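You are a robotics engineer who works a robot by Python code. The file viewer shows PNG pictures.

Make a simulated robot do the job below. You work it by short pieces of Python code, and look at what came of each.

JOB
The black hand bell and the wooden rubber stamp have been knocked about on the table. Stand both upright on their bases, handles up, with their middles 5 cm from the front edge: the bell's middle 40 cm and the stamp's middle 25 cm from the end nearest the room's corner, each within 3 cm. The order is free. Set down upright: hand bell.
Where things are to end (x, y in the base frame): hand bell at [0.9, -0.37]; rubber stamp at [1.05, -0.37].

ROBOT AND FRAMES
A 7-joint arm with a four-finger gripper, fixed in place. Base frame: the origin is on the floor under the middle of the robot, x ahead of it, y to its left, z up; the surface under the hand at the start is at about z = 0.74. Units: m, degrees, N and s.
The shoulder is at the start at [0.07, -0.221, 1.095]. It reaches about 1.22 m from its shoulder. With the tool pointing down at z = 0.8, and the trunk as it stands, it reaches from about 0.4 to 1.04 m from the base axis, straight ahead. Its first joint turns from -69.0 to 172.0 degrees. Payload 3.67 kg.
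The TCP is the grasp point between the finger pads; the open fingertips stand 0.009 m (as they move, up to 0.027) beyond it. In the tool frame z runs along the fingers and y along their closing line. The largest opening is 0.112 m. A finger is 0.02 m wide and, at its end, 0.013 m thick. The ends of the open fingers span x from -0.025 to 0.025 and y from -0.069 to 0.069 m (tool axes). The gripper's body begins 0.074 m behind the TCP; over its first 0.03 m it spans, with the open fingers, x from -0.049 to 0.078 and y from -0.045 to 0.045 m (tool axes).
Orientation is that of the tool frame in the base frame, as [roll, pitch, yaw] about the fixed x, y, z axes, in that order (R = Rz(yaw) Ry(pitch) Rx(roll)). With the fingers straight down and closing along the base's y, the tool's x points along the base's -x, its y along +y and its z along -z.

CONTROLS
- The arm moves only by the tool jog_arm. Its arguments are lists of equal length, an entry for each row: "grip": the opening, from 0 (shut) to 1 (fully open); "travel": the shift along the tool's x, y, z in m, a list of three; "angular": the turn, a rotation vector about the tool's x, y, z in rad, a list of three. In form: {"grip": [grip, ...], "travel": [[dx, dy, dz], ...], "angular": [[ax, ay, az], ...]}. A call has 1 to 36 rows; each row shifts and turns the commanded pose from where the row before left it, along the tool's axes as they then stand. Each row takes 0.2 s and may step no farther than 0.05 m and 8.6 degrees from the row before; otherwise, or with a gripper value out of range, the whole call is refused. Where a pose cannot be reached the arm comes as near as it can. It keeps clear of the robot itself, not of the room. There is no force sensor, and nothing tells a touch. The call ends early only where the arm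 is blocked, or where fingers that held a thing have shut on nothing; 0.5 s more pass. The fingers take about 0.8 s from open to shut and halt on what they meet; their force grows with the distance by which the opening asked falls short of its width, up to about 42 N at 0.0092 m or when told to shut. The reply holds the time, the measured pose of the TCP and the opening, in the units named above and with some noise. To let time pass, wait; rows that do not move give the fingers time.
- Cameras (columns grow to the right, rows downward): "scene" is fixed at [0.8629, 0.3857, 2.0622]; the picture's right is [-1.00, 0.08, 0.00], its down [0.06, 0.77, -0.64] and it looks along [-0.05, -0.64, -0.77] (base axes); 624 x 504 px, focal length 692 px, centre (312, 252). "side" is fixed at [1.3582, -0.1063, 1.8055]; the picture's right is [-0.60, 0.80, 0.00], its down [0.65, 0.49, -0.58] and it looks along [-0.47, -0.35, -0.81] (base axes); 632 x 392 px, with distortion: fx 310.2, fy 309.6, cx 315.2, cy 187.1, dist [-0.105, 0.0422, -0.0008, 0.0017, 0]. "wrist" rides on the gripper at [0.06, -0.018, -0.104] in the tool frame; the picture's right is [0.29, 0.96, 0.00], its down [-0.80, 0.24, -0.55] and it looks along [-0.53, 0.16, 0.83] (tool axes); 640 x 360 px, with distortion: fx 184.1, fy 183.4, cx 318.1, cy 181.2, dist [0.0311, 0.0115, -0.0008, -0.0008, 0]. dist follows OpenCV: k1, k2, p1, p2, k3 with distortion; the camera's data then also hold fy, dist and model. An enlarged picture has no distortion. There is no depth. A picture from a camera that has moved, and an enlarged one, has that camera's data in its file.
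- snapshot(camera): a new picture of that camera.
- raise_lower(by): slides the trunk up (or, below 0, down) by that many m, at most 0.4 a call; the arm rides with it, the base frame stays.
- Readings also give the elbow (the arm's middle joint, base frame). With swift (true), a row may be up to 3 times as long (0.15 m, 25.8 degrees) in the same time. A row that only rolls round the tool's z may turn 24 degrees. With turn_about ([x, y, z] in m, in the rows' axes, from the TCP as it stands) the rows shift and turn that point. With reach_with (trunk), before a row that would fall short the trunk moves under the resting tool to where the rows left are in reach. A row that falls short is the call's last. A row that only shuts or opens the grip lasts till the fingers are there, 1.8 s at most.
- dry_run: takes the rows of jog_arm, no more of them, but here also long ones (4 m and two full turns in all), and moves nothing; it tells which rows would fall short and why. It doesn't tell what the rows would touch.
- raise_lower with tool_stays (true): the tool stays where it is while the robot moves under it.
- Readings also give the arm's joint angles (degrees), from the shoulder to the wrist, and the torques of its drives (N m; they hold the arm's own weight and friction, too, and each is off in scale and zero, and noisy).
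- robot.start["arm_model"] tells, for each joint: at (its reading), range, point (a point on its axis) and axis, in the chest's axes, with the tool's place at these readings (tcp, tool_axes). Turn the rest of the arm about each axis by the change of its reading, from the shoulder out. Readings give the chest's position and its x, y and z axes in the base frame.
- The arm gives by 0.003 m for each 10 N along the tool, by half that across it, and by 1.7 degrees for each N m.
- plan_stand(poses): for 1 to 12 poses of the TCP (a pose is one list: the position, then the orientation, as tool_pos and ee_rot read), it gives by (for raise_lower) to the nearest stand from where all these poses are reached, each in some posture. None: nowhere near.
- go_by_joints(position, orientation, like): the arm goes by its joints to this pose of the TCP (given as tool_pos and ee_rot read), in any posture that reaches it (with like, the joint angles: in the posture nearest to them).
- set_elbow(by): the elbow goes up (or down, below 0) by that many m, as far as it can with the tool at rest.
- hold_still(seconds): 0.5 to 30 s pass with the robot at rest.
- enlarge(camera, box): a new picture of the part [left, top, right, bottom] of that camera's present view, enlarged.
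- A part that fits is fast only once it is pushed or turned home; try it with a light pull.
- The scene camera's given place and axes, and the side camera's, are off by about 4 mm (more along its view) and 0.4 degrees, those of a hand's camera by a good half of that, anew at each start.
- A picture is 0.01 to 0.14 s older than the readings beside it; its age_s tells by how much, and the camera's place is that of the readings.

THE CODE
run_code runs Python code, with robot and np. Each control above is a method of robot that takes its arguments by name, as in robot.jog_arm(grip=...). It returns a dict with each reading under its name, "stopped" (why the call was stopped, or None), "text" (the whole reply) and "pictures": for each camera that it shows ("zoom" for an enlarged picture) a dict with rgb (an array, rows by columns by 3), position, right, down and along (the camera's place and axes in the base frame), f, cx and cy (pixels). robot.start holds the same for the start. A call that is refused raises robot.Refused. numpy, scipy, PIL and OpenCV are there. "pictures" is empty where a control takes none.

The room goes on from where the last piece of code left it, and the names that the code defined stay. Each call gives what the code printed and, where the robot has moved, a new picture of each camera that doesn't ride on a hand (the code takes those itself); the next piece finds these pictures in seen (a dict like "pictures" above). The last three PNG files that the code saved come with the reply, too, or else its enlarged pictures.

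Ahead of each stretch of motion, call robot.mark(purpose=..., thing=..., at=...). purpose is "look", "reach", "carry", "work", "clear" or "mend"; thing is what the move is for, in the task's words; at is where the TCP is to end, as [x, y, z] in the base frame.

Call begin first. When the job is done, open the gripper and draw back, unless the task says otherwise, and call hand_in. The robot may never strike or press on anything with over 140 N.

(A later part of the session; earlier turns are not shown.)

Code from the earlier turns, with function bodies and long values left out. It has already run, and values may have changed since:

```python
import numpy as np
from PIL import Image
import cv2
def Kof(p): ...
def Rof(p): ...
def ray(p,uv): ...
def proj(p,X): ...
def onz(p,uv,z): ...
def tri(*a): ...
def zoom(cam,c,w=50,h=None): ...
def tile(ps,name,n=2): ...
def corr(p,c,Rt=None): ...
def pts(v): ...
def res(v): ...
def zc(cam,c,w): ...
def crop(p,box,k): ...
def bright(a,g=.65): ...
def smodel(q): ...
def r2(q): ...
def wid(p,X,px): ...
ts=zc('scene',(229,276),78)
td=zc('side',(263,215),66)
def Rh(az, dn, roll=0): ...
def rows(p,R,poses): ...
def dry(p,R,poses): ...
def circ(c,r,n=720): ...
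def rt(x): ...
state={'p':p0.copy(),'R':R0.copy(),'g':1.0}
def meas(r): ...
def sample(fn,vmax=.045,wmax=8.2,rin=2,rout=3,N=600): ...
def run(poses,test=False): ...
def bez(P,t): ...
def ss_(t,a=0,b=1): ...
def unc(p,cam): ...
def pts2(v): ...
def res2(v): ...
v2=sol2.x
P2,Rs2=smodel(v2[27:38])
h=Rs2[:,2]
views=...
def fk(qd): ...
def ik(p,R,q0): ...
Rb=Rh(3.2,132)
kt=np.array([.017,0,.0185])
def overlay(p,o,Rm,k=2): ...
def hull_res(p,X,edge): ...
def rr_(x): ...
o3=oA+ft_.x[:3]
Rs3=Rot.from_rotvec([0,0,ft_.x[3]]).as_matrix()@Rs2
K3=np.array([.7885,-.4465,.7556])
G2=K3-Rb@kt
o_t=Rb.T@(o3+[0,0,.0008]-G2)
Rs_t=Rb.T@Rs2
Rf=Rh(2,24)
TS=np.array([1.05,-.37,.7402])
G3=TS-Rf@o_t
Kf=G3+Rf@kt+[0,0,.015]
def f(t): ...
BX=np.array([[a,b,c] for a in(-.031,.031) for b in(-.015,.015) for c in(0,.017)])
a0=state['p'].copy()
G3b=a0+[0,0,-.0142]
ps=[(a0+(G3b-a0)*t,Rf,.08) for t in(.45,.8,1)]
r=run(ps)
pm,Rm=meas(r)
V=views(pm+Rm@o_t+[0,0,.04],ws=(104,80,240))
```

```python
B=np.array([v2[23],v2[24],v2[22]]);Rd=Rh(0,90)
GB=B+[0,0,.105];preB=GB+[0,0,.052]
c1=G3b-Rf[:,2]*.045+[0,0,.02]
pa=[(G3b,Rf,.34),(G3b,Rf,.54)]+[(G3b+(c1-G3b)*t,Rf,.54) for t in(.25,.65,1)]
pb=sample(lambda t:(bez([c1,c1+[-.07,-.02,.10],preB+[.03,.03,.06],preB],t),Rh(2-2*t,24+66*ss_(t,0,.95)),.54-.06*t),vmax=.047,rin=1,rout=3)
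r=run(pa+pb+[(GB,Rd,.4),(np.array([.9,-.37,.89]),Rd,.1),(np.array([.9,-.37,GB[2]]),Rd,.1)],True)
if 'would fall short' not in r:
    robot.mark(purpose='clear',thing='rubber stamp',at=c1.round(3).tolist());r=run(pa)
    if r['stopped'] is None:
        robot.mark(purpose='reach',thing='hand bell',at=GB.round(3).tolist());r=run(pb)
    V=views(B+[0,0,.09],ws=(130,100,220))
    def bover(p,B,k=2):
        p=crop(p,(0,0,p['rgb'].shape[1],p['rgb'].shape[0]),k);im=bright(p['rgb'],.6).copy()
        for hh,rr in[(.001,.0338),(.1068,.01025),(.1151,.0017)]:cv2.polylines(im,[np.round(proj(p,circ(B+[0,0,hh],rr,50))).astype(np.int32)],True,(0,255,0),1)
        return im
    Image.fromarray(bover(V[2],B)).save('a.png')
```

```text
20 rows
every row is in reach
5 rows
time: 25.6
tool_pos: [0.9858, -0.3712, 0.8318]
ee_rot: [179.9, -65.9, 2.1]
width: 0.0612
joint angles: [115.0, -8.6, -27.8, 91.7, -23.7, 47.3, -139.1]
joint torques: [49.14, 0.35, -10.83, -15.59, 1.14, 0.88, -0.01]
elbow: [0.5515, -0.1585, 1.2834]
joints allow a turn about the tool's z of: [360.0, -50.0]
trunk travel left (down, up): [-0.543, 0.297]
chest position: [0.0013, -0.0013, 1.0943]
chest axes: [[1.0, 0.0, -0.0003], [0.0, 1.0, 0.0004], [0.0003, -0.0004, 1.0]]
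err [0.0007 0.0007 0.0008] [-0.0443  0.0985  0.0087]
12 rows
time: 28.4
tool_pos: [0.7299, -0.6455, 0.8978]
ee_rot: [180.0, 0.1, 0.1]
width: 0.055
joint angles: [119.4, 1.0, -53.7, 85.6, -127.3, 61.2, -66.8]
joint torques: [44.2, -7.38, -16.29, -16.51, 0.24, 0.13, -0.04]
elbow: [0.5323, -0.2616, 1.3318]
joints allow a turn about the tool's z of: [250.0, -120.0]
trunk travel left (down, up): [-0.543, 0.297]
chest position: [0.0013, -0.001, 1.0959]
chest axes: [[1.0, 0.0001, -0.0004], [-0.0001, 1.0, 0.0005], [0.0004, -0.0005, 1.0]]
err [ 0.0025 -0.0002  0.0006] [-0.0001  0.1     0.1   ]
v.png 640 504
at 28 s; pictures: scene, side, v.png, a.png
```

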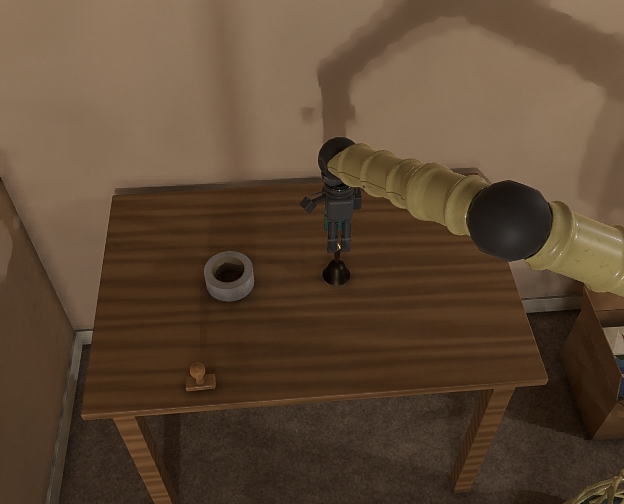

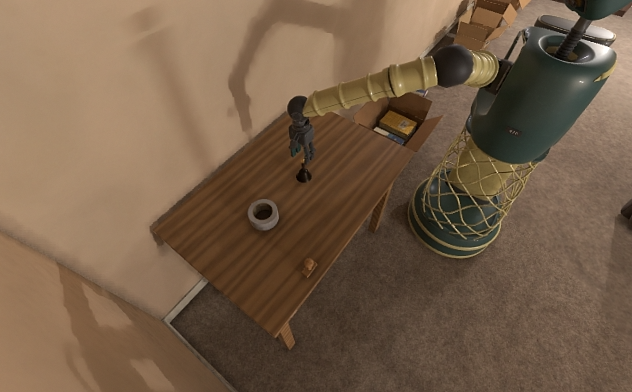

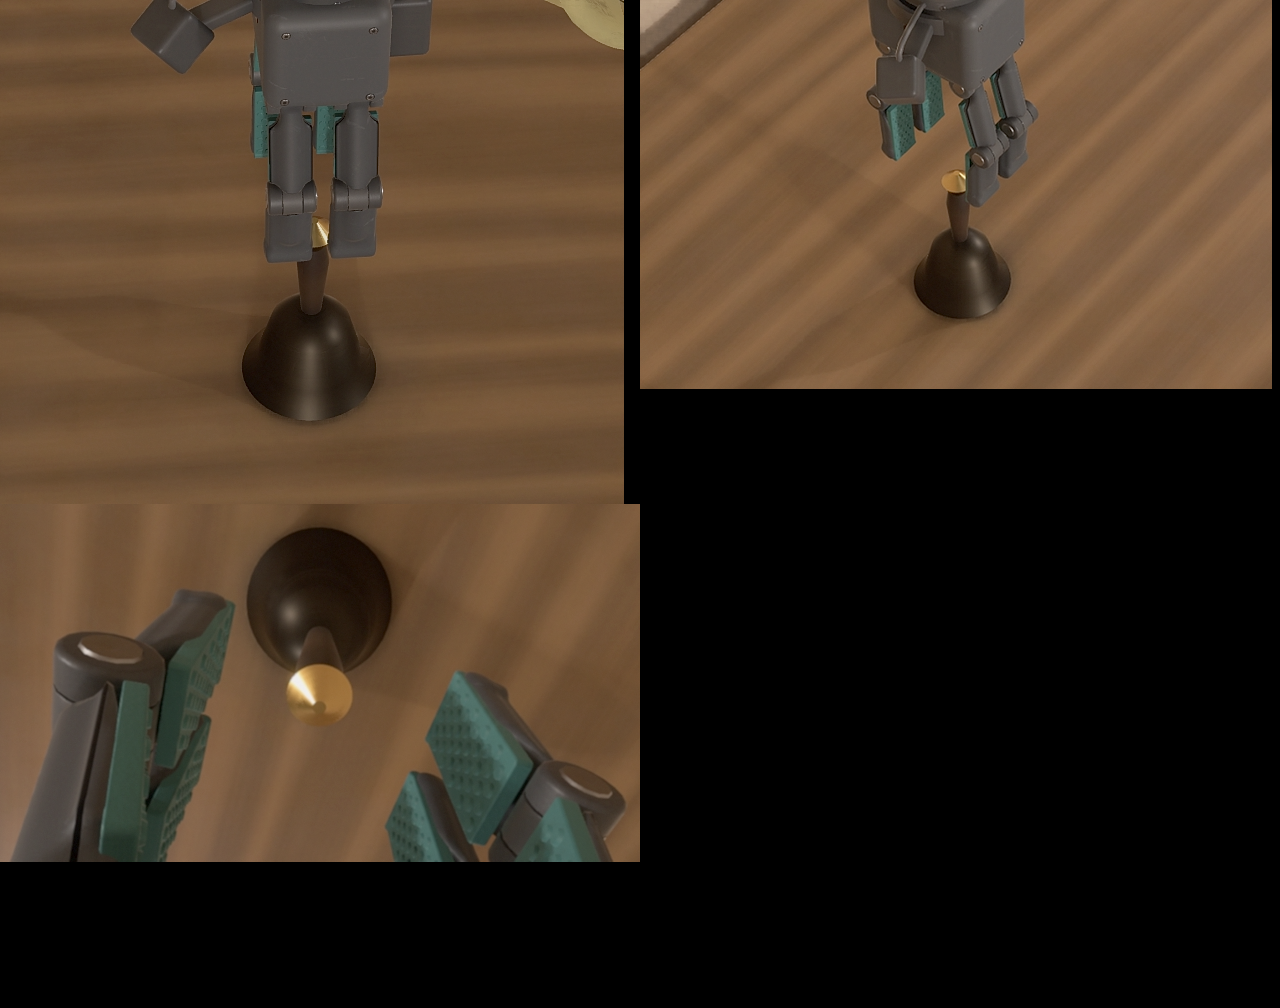

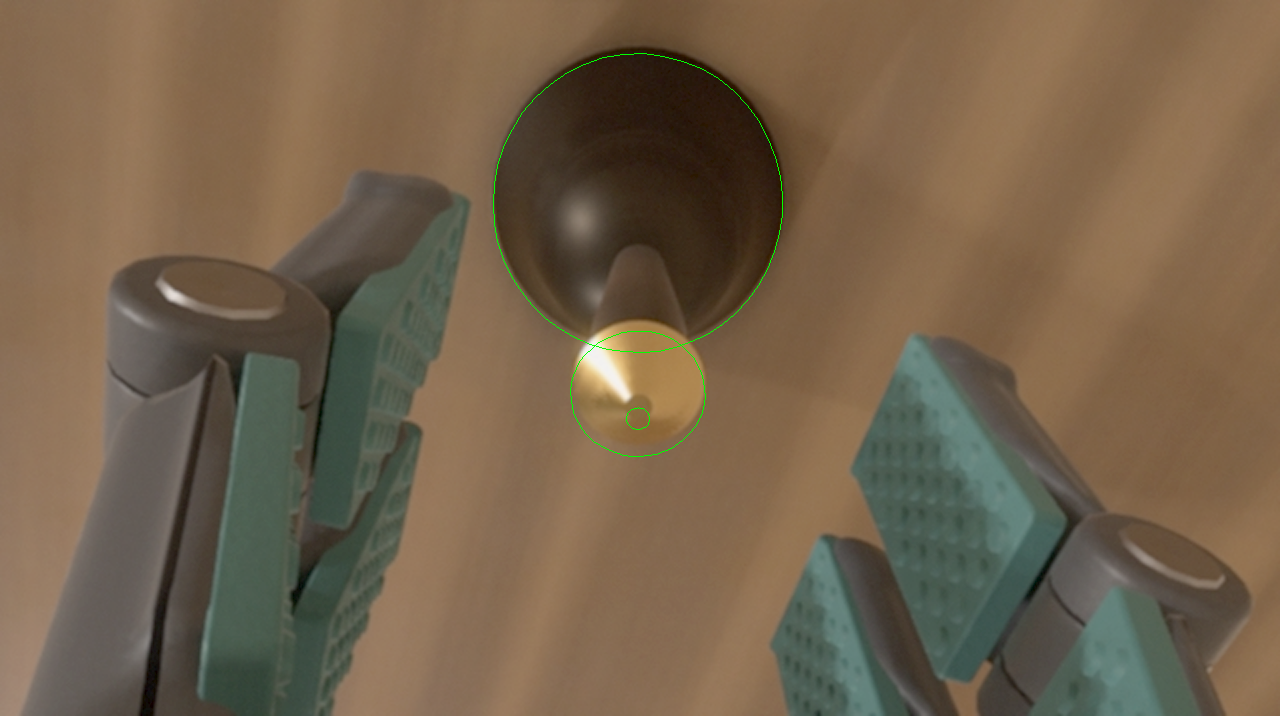

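```python
pm,Rm=meas(r);wv=crop(V[2],(0,0,640,358),2)
c=onz(wv,(639,383),B[2]+.1068);c2=onz(wv,(639,406),B[2]+.1151);d=(c+c2)/2-pm;print(c,c2,d)
chest=np.array(r['chest position']);print(fk(r['joint angles'])[0])
assert np.abs(d[:2]).max()<.004
a0=state['p'].copy();GBc=np.array([a0[0]+d[0],a0[1]+d[1]*.7,GB[2]])
ps=sample(lambda t:(a0+(GBc-a0)*t,Rd,.48-.14*t),vmax=.022,rin=1,rout=2)+[(GBc,Rd,.21),(GBc,Rd,0),(GBc,Rd,0)]
robot.mark(purpose='reach',thing='hand bell',at=GBc.round(3).tolist())
r=run(ps);V=views(B+[0,0,.07],ws=(110,80,220));Image.fromarray(bover(V[0],B)).save('a.png');Image.fromarray(bover(V[2],B)).save('b.png')
```

```text
[ 0.7294 -0.645   0.847 ] [ 0.7293 -0.645   0.8553] [-0.0006  0.0005 -0.0467]
[ 0.7303 -0.6452  0.8983]
7 rows
time: 30.6
tool_pos: [0.7268, -0.6437, 0.8444]
ee_rot: [179.8, 0.3, 0.0]
width: 0.0156
joint angles: [116.2, 1.9, -51.8, 85.8, -125.2, 57.8, -67.8]
joint torques: [46.14, -8.33, -15.31, -15.77, 0.33, 0.0, -0.14]
elbow: [0.545, -0.2664, 1.3026]
joints allow a turn about the tool's z of: [250.0, -120.0]
trunk travel left (down, up): [-0.543, 0.297]
chest position: [0.0013, -0.0011, 1.0959]
chest axes: [[1.0, 0.0, -0.0003], [0.0, 1.0, 0.0006], [0.0003, -0.0006, 1.0]]
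err [-0.      0.0012 -0.0008] [-0.2     0.3     0.0005]
v.png 640 504
at 31 s; pictures: scene, side, v.png, a.png, b.png
```

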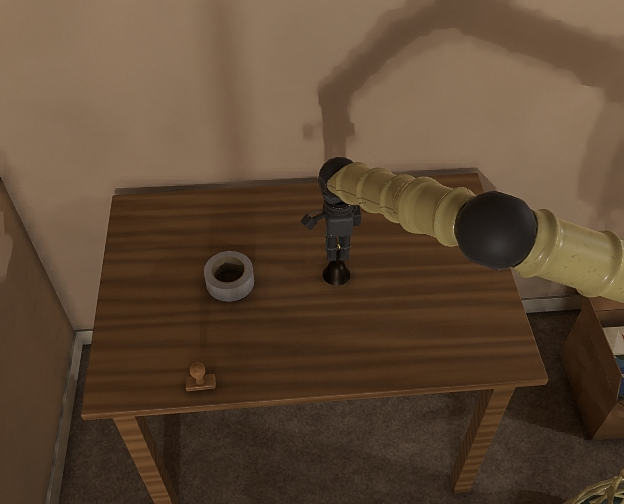

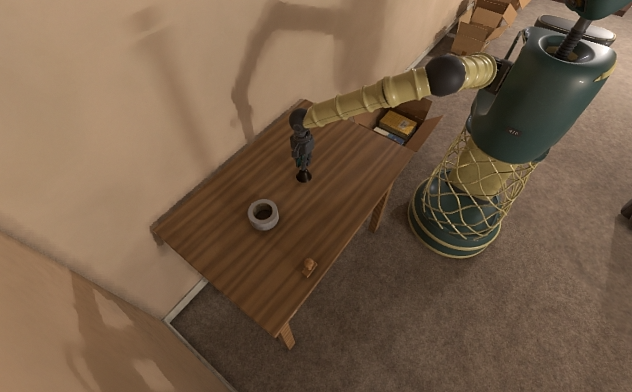

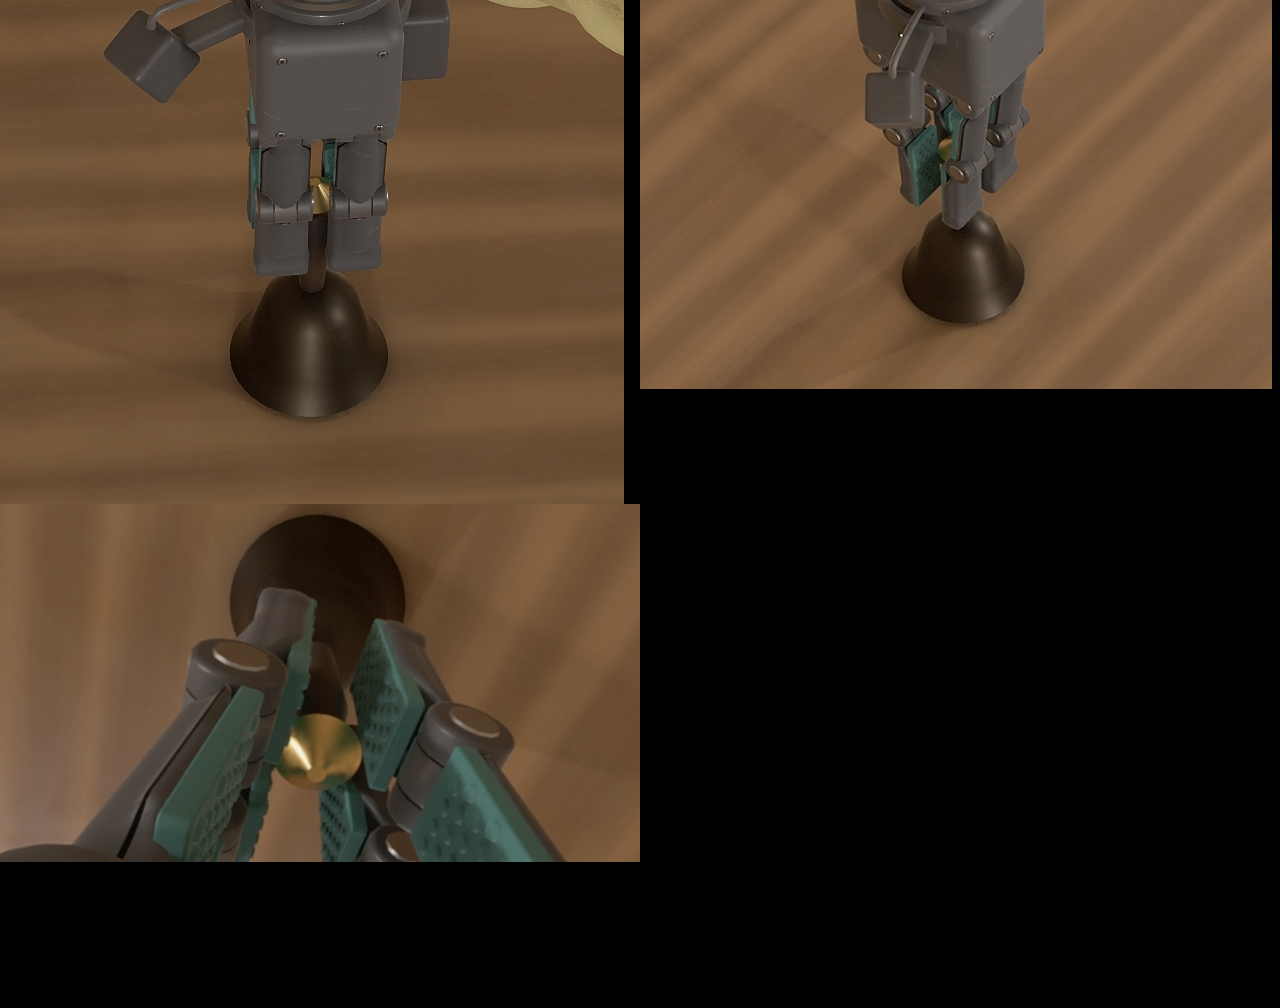

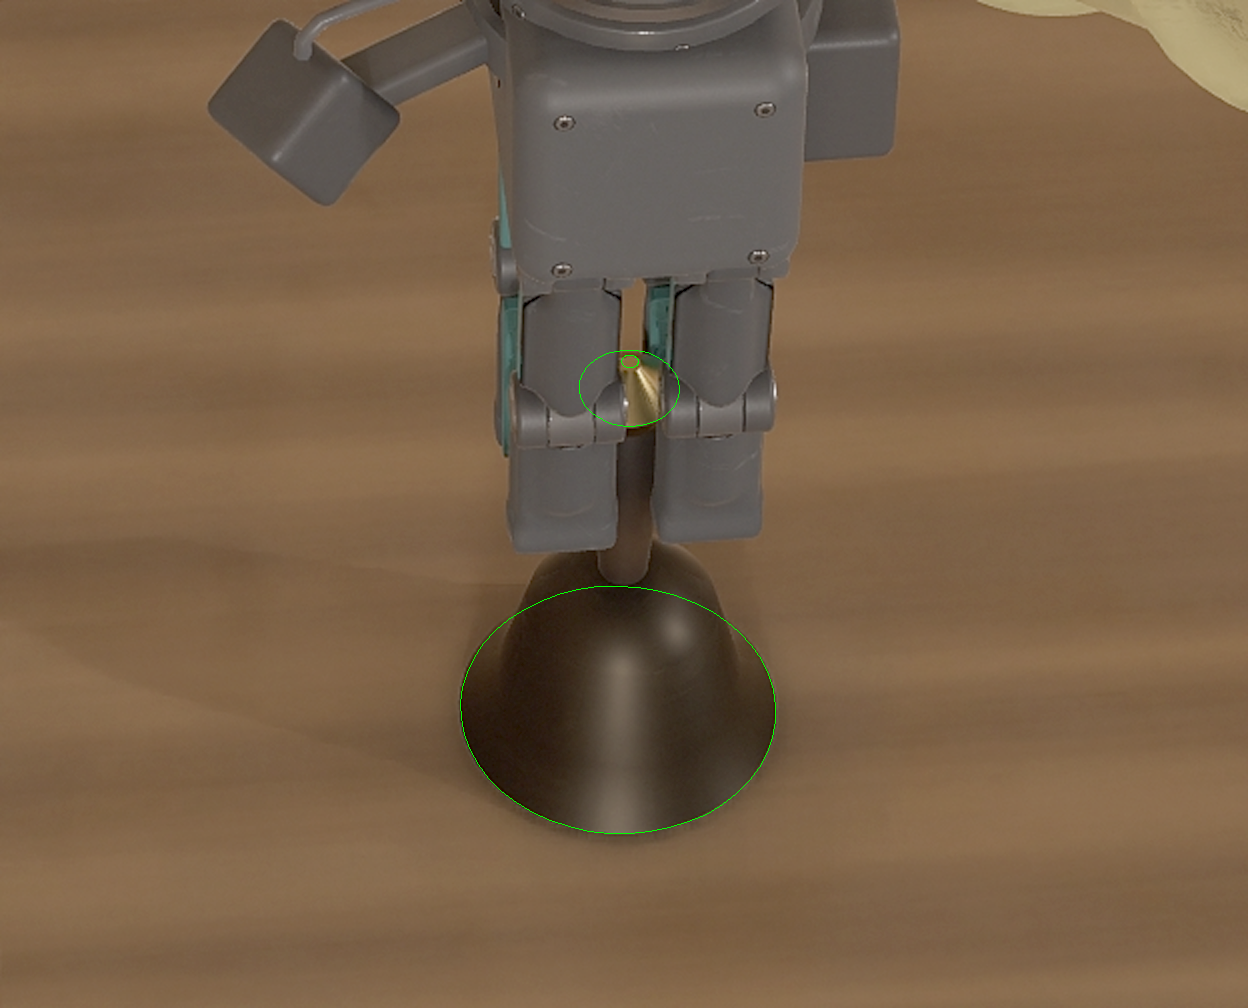

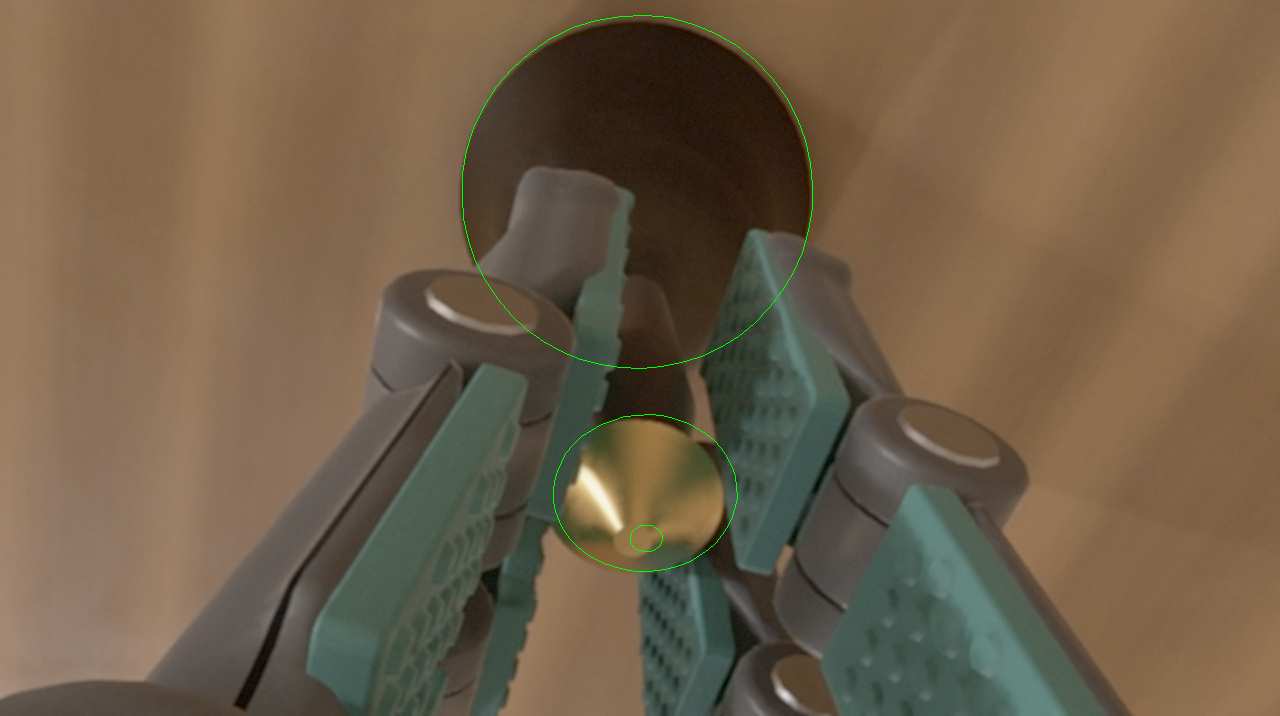

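```python
Wg=robot.enlarge(camera='wrist',box=[220,90,440,214])['pictures']['zoom']
TB=np.array([.9,-.37,B[2]]);GE=GBc+(TB-B);e0=GE+[0,0,.007]
ps=sample(lambda t:(bez([GBc,GBc+[0,0,.07],e0+[0,0,.06],e0],t),Rd,0),vmax=.042,rin=3,rout=4)
r=run(ps,True)
if 'would fall short' not in r:
    robot.mark(purpose='carry',thing='hand bell',at=GE.round(3).tolist())
    r=run(ps);V=views(TB+[0,0,.06],ws=(110,80,220))
    Wh=robot.enlarge(camera='wrist',box=[220,90,440,214])['pictures']['zoom'];tile([Wg,Wh],'c.png')
    Image.fromarray(bover(V[0],TB+[0,0,.007])).save('a.png');Image.fromarray(bover(V[1],TB+[0,0,.007])).save('b.png')
```

```text
13 rows
every row is in reach
13 rows
time: 34.2
tool_pos: [0.9002, -0.37, 0.8526]
ee_rot: [-179.9, 0.0, 0.0]
width: 0.0156
joint angles: [112.2, -16.5, -47.1, 74.2, -123.4, 64.5, -41.6]
joint torques: [52.13, 0.79, -16.03, -15.48, 0.36, -0.06, -0.11]
elbow: [0.5504, -0.1009, 1.2599]
joints allow a turn about the tool's z of: [160.0, -150.0]
trunk travel left (down, up): [-0.543, 0.297]
chest position: [-0.0008, 0.0002, 1.0939]
chest axes: [[1.0, 0.0001, -0.0004], [-0.0001, 1.0, 0.0004], [0.0004, -0.0004, 1.0]]
err [ 0.0008 -0.0004  0.0004] [0.1 0.  0. ]
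v.png 640 504
c.png 640 358
at 34 s; pictures: scene, side, c.png, a.png, b.png
```

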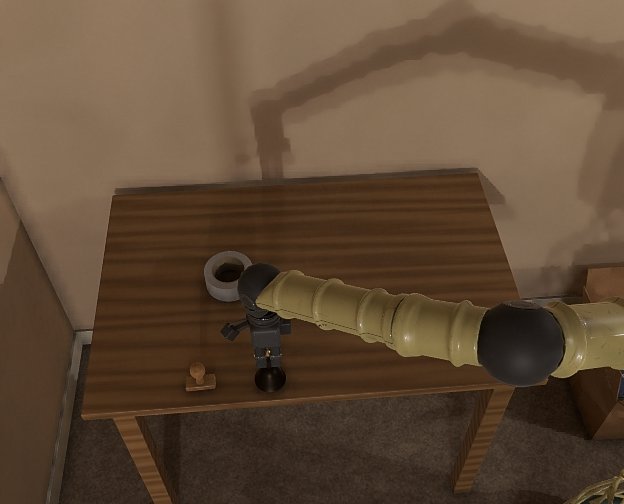

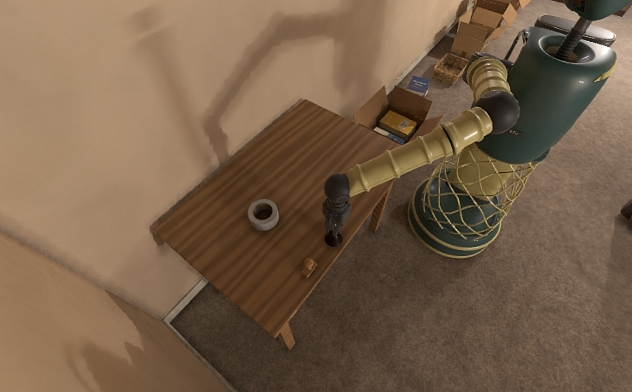

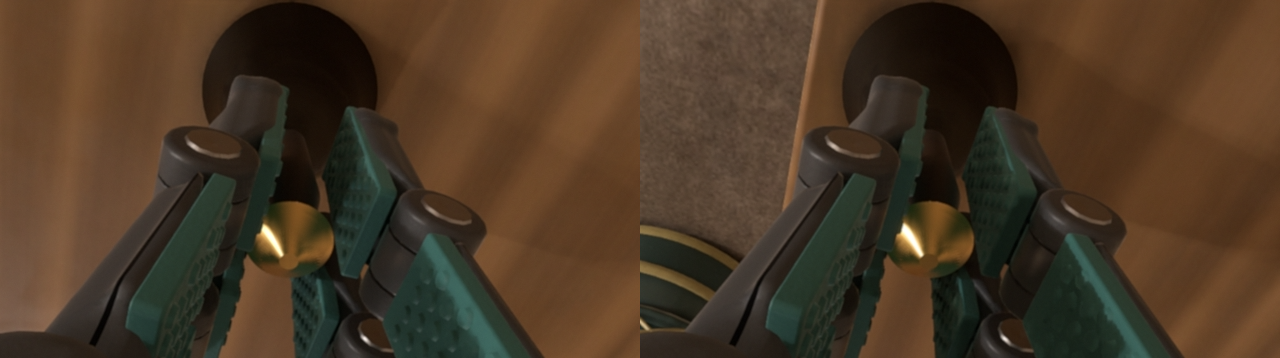

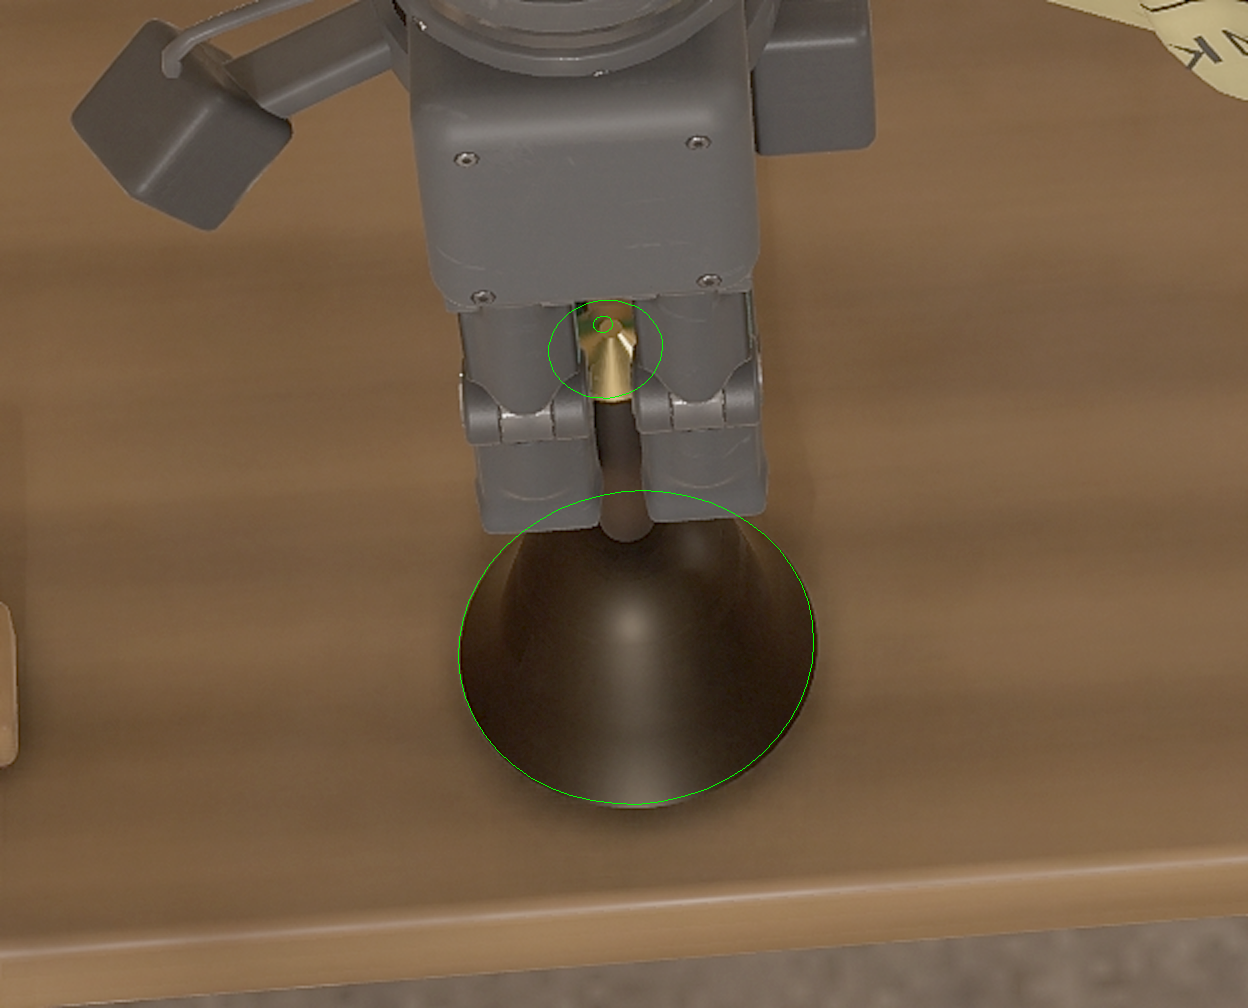

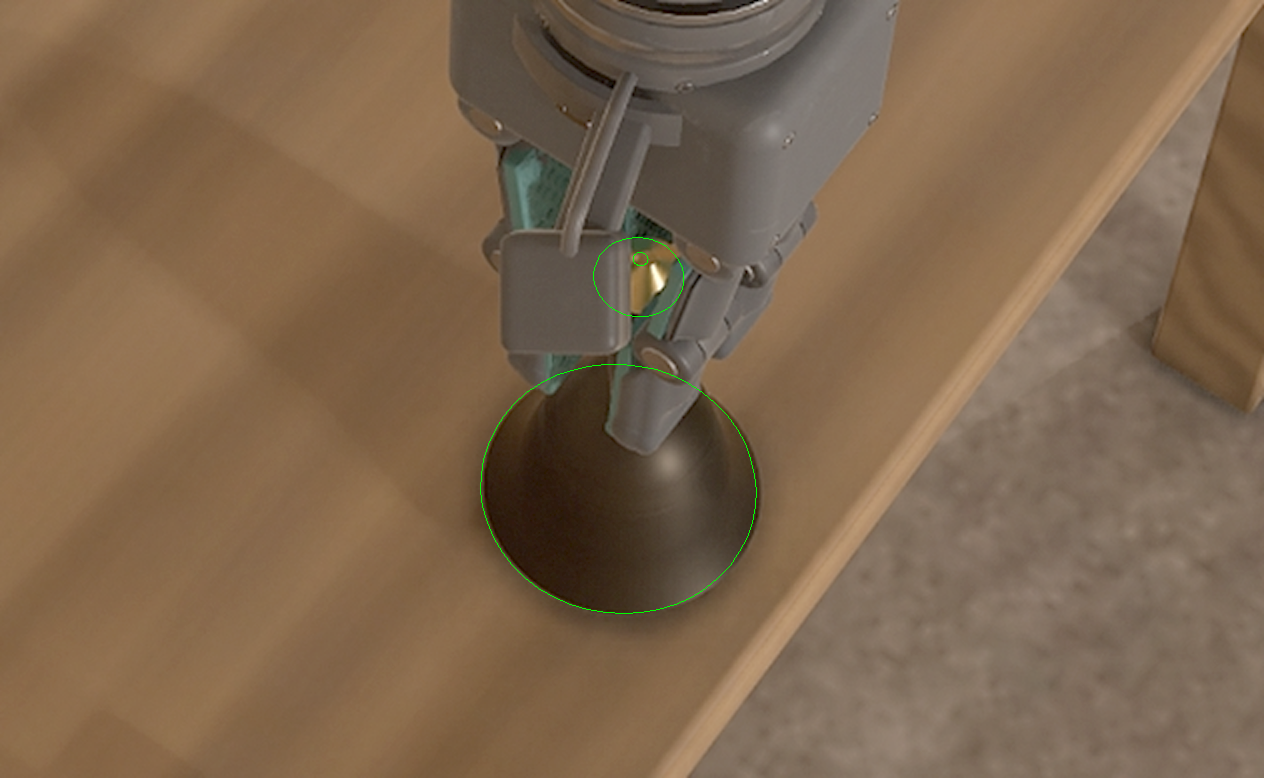

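```python
a0=state['p'].copy();GE2=a0+[0,0,-.0078]
robot.mark(purpose='carry',thing='hand bell',at=GE2.round(3).tolist())
r=run([(a0+(GE2-a0)*t,Rd,0) for t in(.65,1)])
up=GE2+[-.05,-.01,.16]
ps=[(GE2,Rd,.22),(GE2,Rd,.45)]+sample(lambda t:(bez([GE2,GE2+[0,0,.11],up],t),Rd,.5+.5*min(1,t*1.6)),vmax=.045,rin=2,rout=2)
if r['stopped'] is None and 'would fall short' not in run(ps,True):
    robot.mark(purpose='clear',thing='hand bell',at=up.round(3).tolist());r=run(ps)
E=[zc('scene',(236,372),130),zc('side',(322,252),100)]
Image.fromarray(np.maximum(bover(E[0],TB),overlay(E[0],TS,Rf@Rs_t))).save('a.png')
Image.fromarray(np.maximum(bover(E[1],TB),overlay(E[1],TS,Rf@Rs_t))).save('b.png')
tile([ts,zc('scene',(229,276),78),td,zc('side',(263,215),66)],'c.png')
```

```text
2 rows
time: 35.0
tool_pos: [0.9008, -0.3695, 0.8446]
ee_rot: [-179.9, 0.0, 0.0]
width: 0.0156
joint angles: [111.6, -16.4, -47.0, 73.9, -123.3, 64.1, -41.6]
joint torques: [51.86, 0.47, -15.7, -14.0, 0.18, 0.24, -0.03]
elbow: [0.5484, -0.0989, 1.2586]
joints allow a turn about the tool's z of: [170.0, -150.0]
trunk travel left (down, up): [-0.543, 0.297]
chest position: [-0.001, 0.0004, 1.094]
chest axes: [[1.0, 0.0, -0.0002], [0.0, 1.0, 0.0002], [0.0002, -0.0002, 1.0]]
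err [0.0014 0.0001 0.0002] [0.1 0.  0. ]
8 rows
every row is in reach
8 rows
time: 37.9
tool_pos: [0.8512, -0.3784, 1.0034]
ee_rot: [-179.9, -0.1, 0.0]
width: 0.1119
joint angles: [126.4, -17.0, -45.0, 81.3, -132.1, 69.2, -41.9]
joint torques: [47.05, 1.37, -15.65, -18.48, 0.14, 0.15, -0.02]
elbow: [0.4912, -0.093, 1.3704]
joints allow a turn about the tool's z of: [30.0, -150.0]
trunk travel left (down, up): [-0.543, 0.297]
chest position: [-0.0007, 0.0005, 1.0937]
chest axes: [[1.0, 0.0, -0.0004], [0.0, 1.0, 0.0001], [0.0004, -0.0001, 1.0]]
err [ 0.0018  0.0012 -0.001 ] [ 0.1    -0.1     0.0001]
c.png 632 504
at 38 s; pictures: scene, side, a.png, b.png, c.png
```

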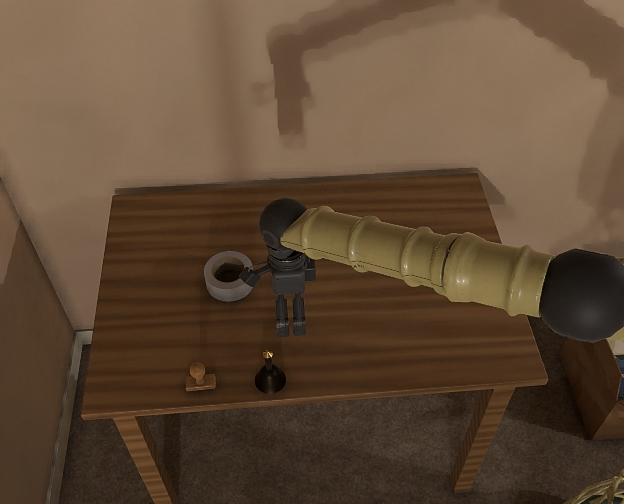

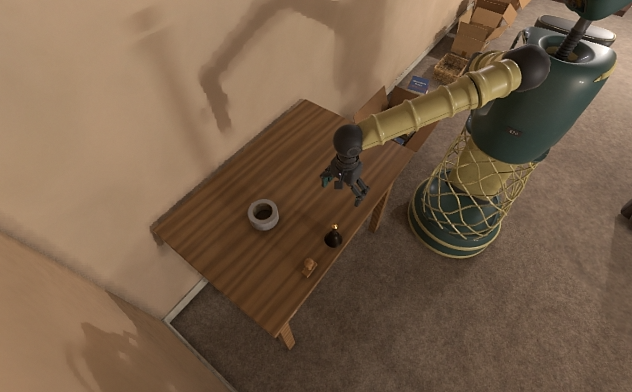

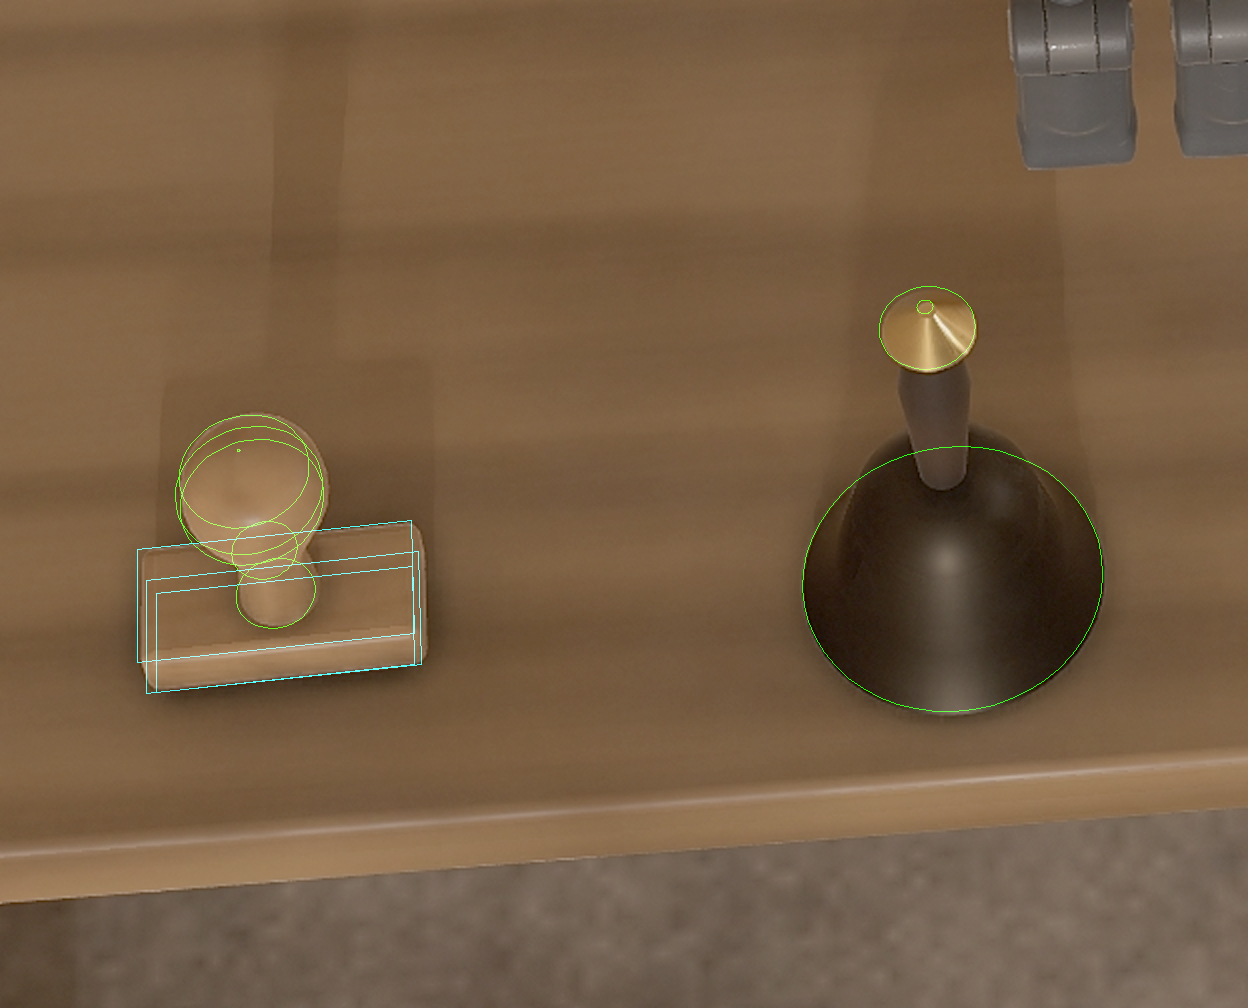

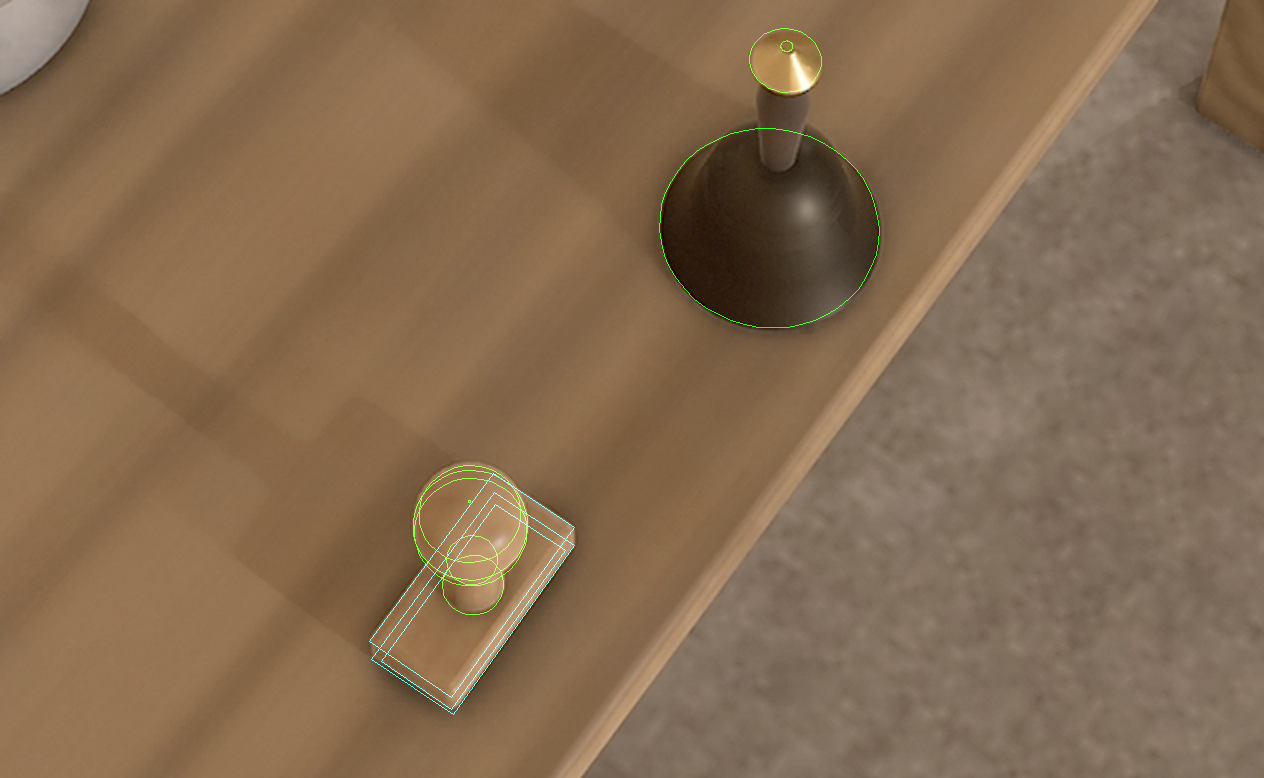

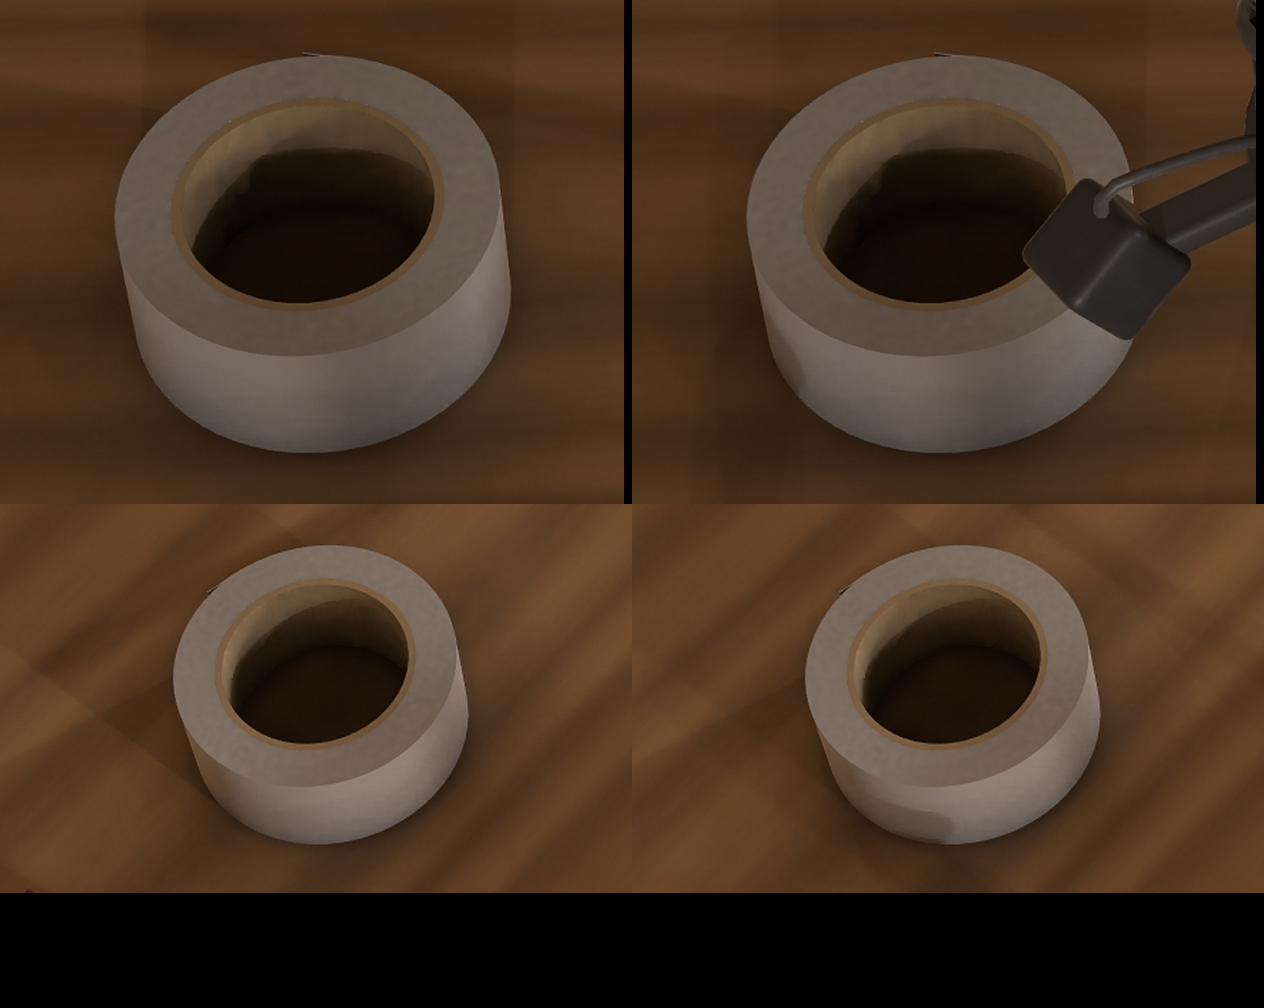

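Request:
hand_in()

```text
Handed in.
```

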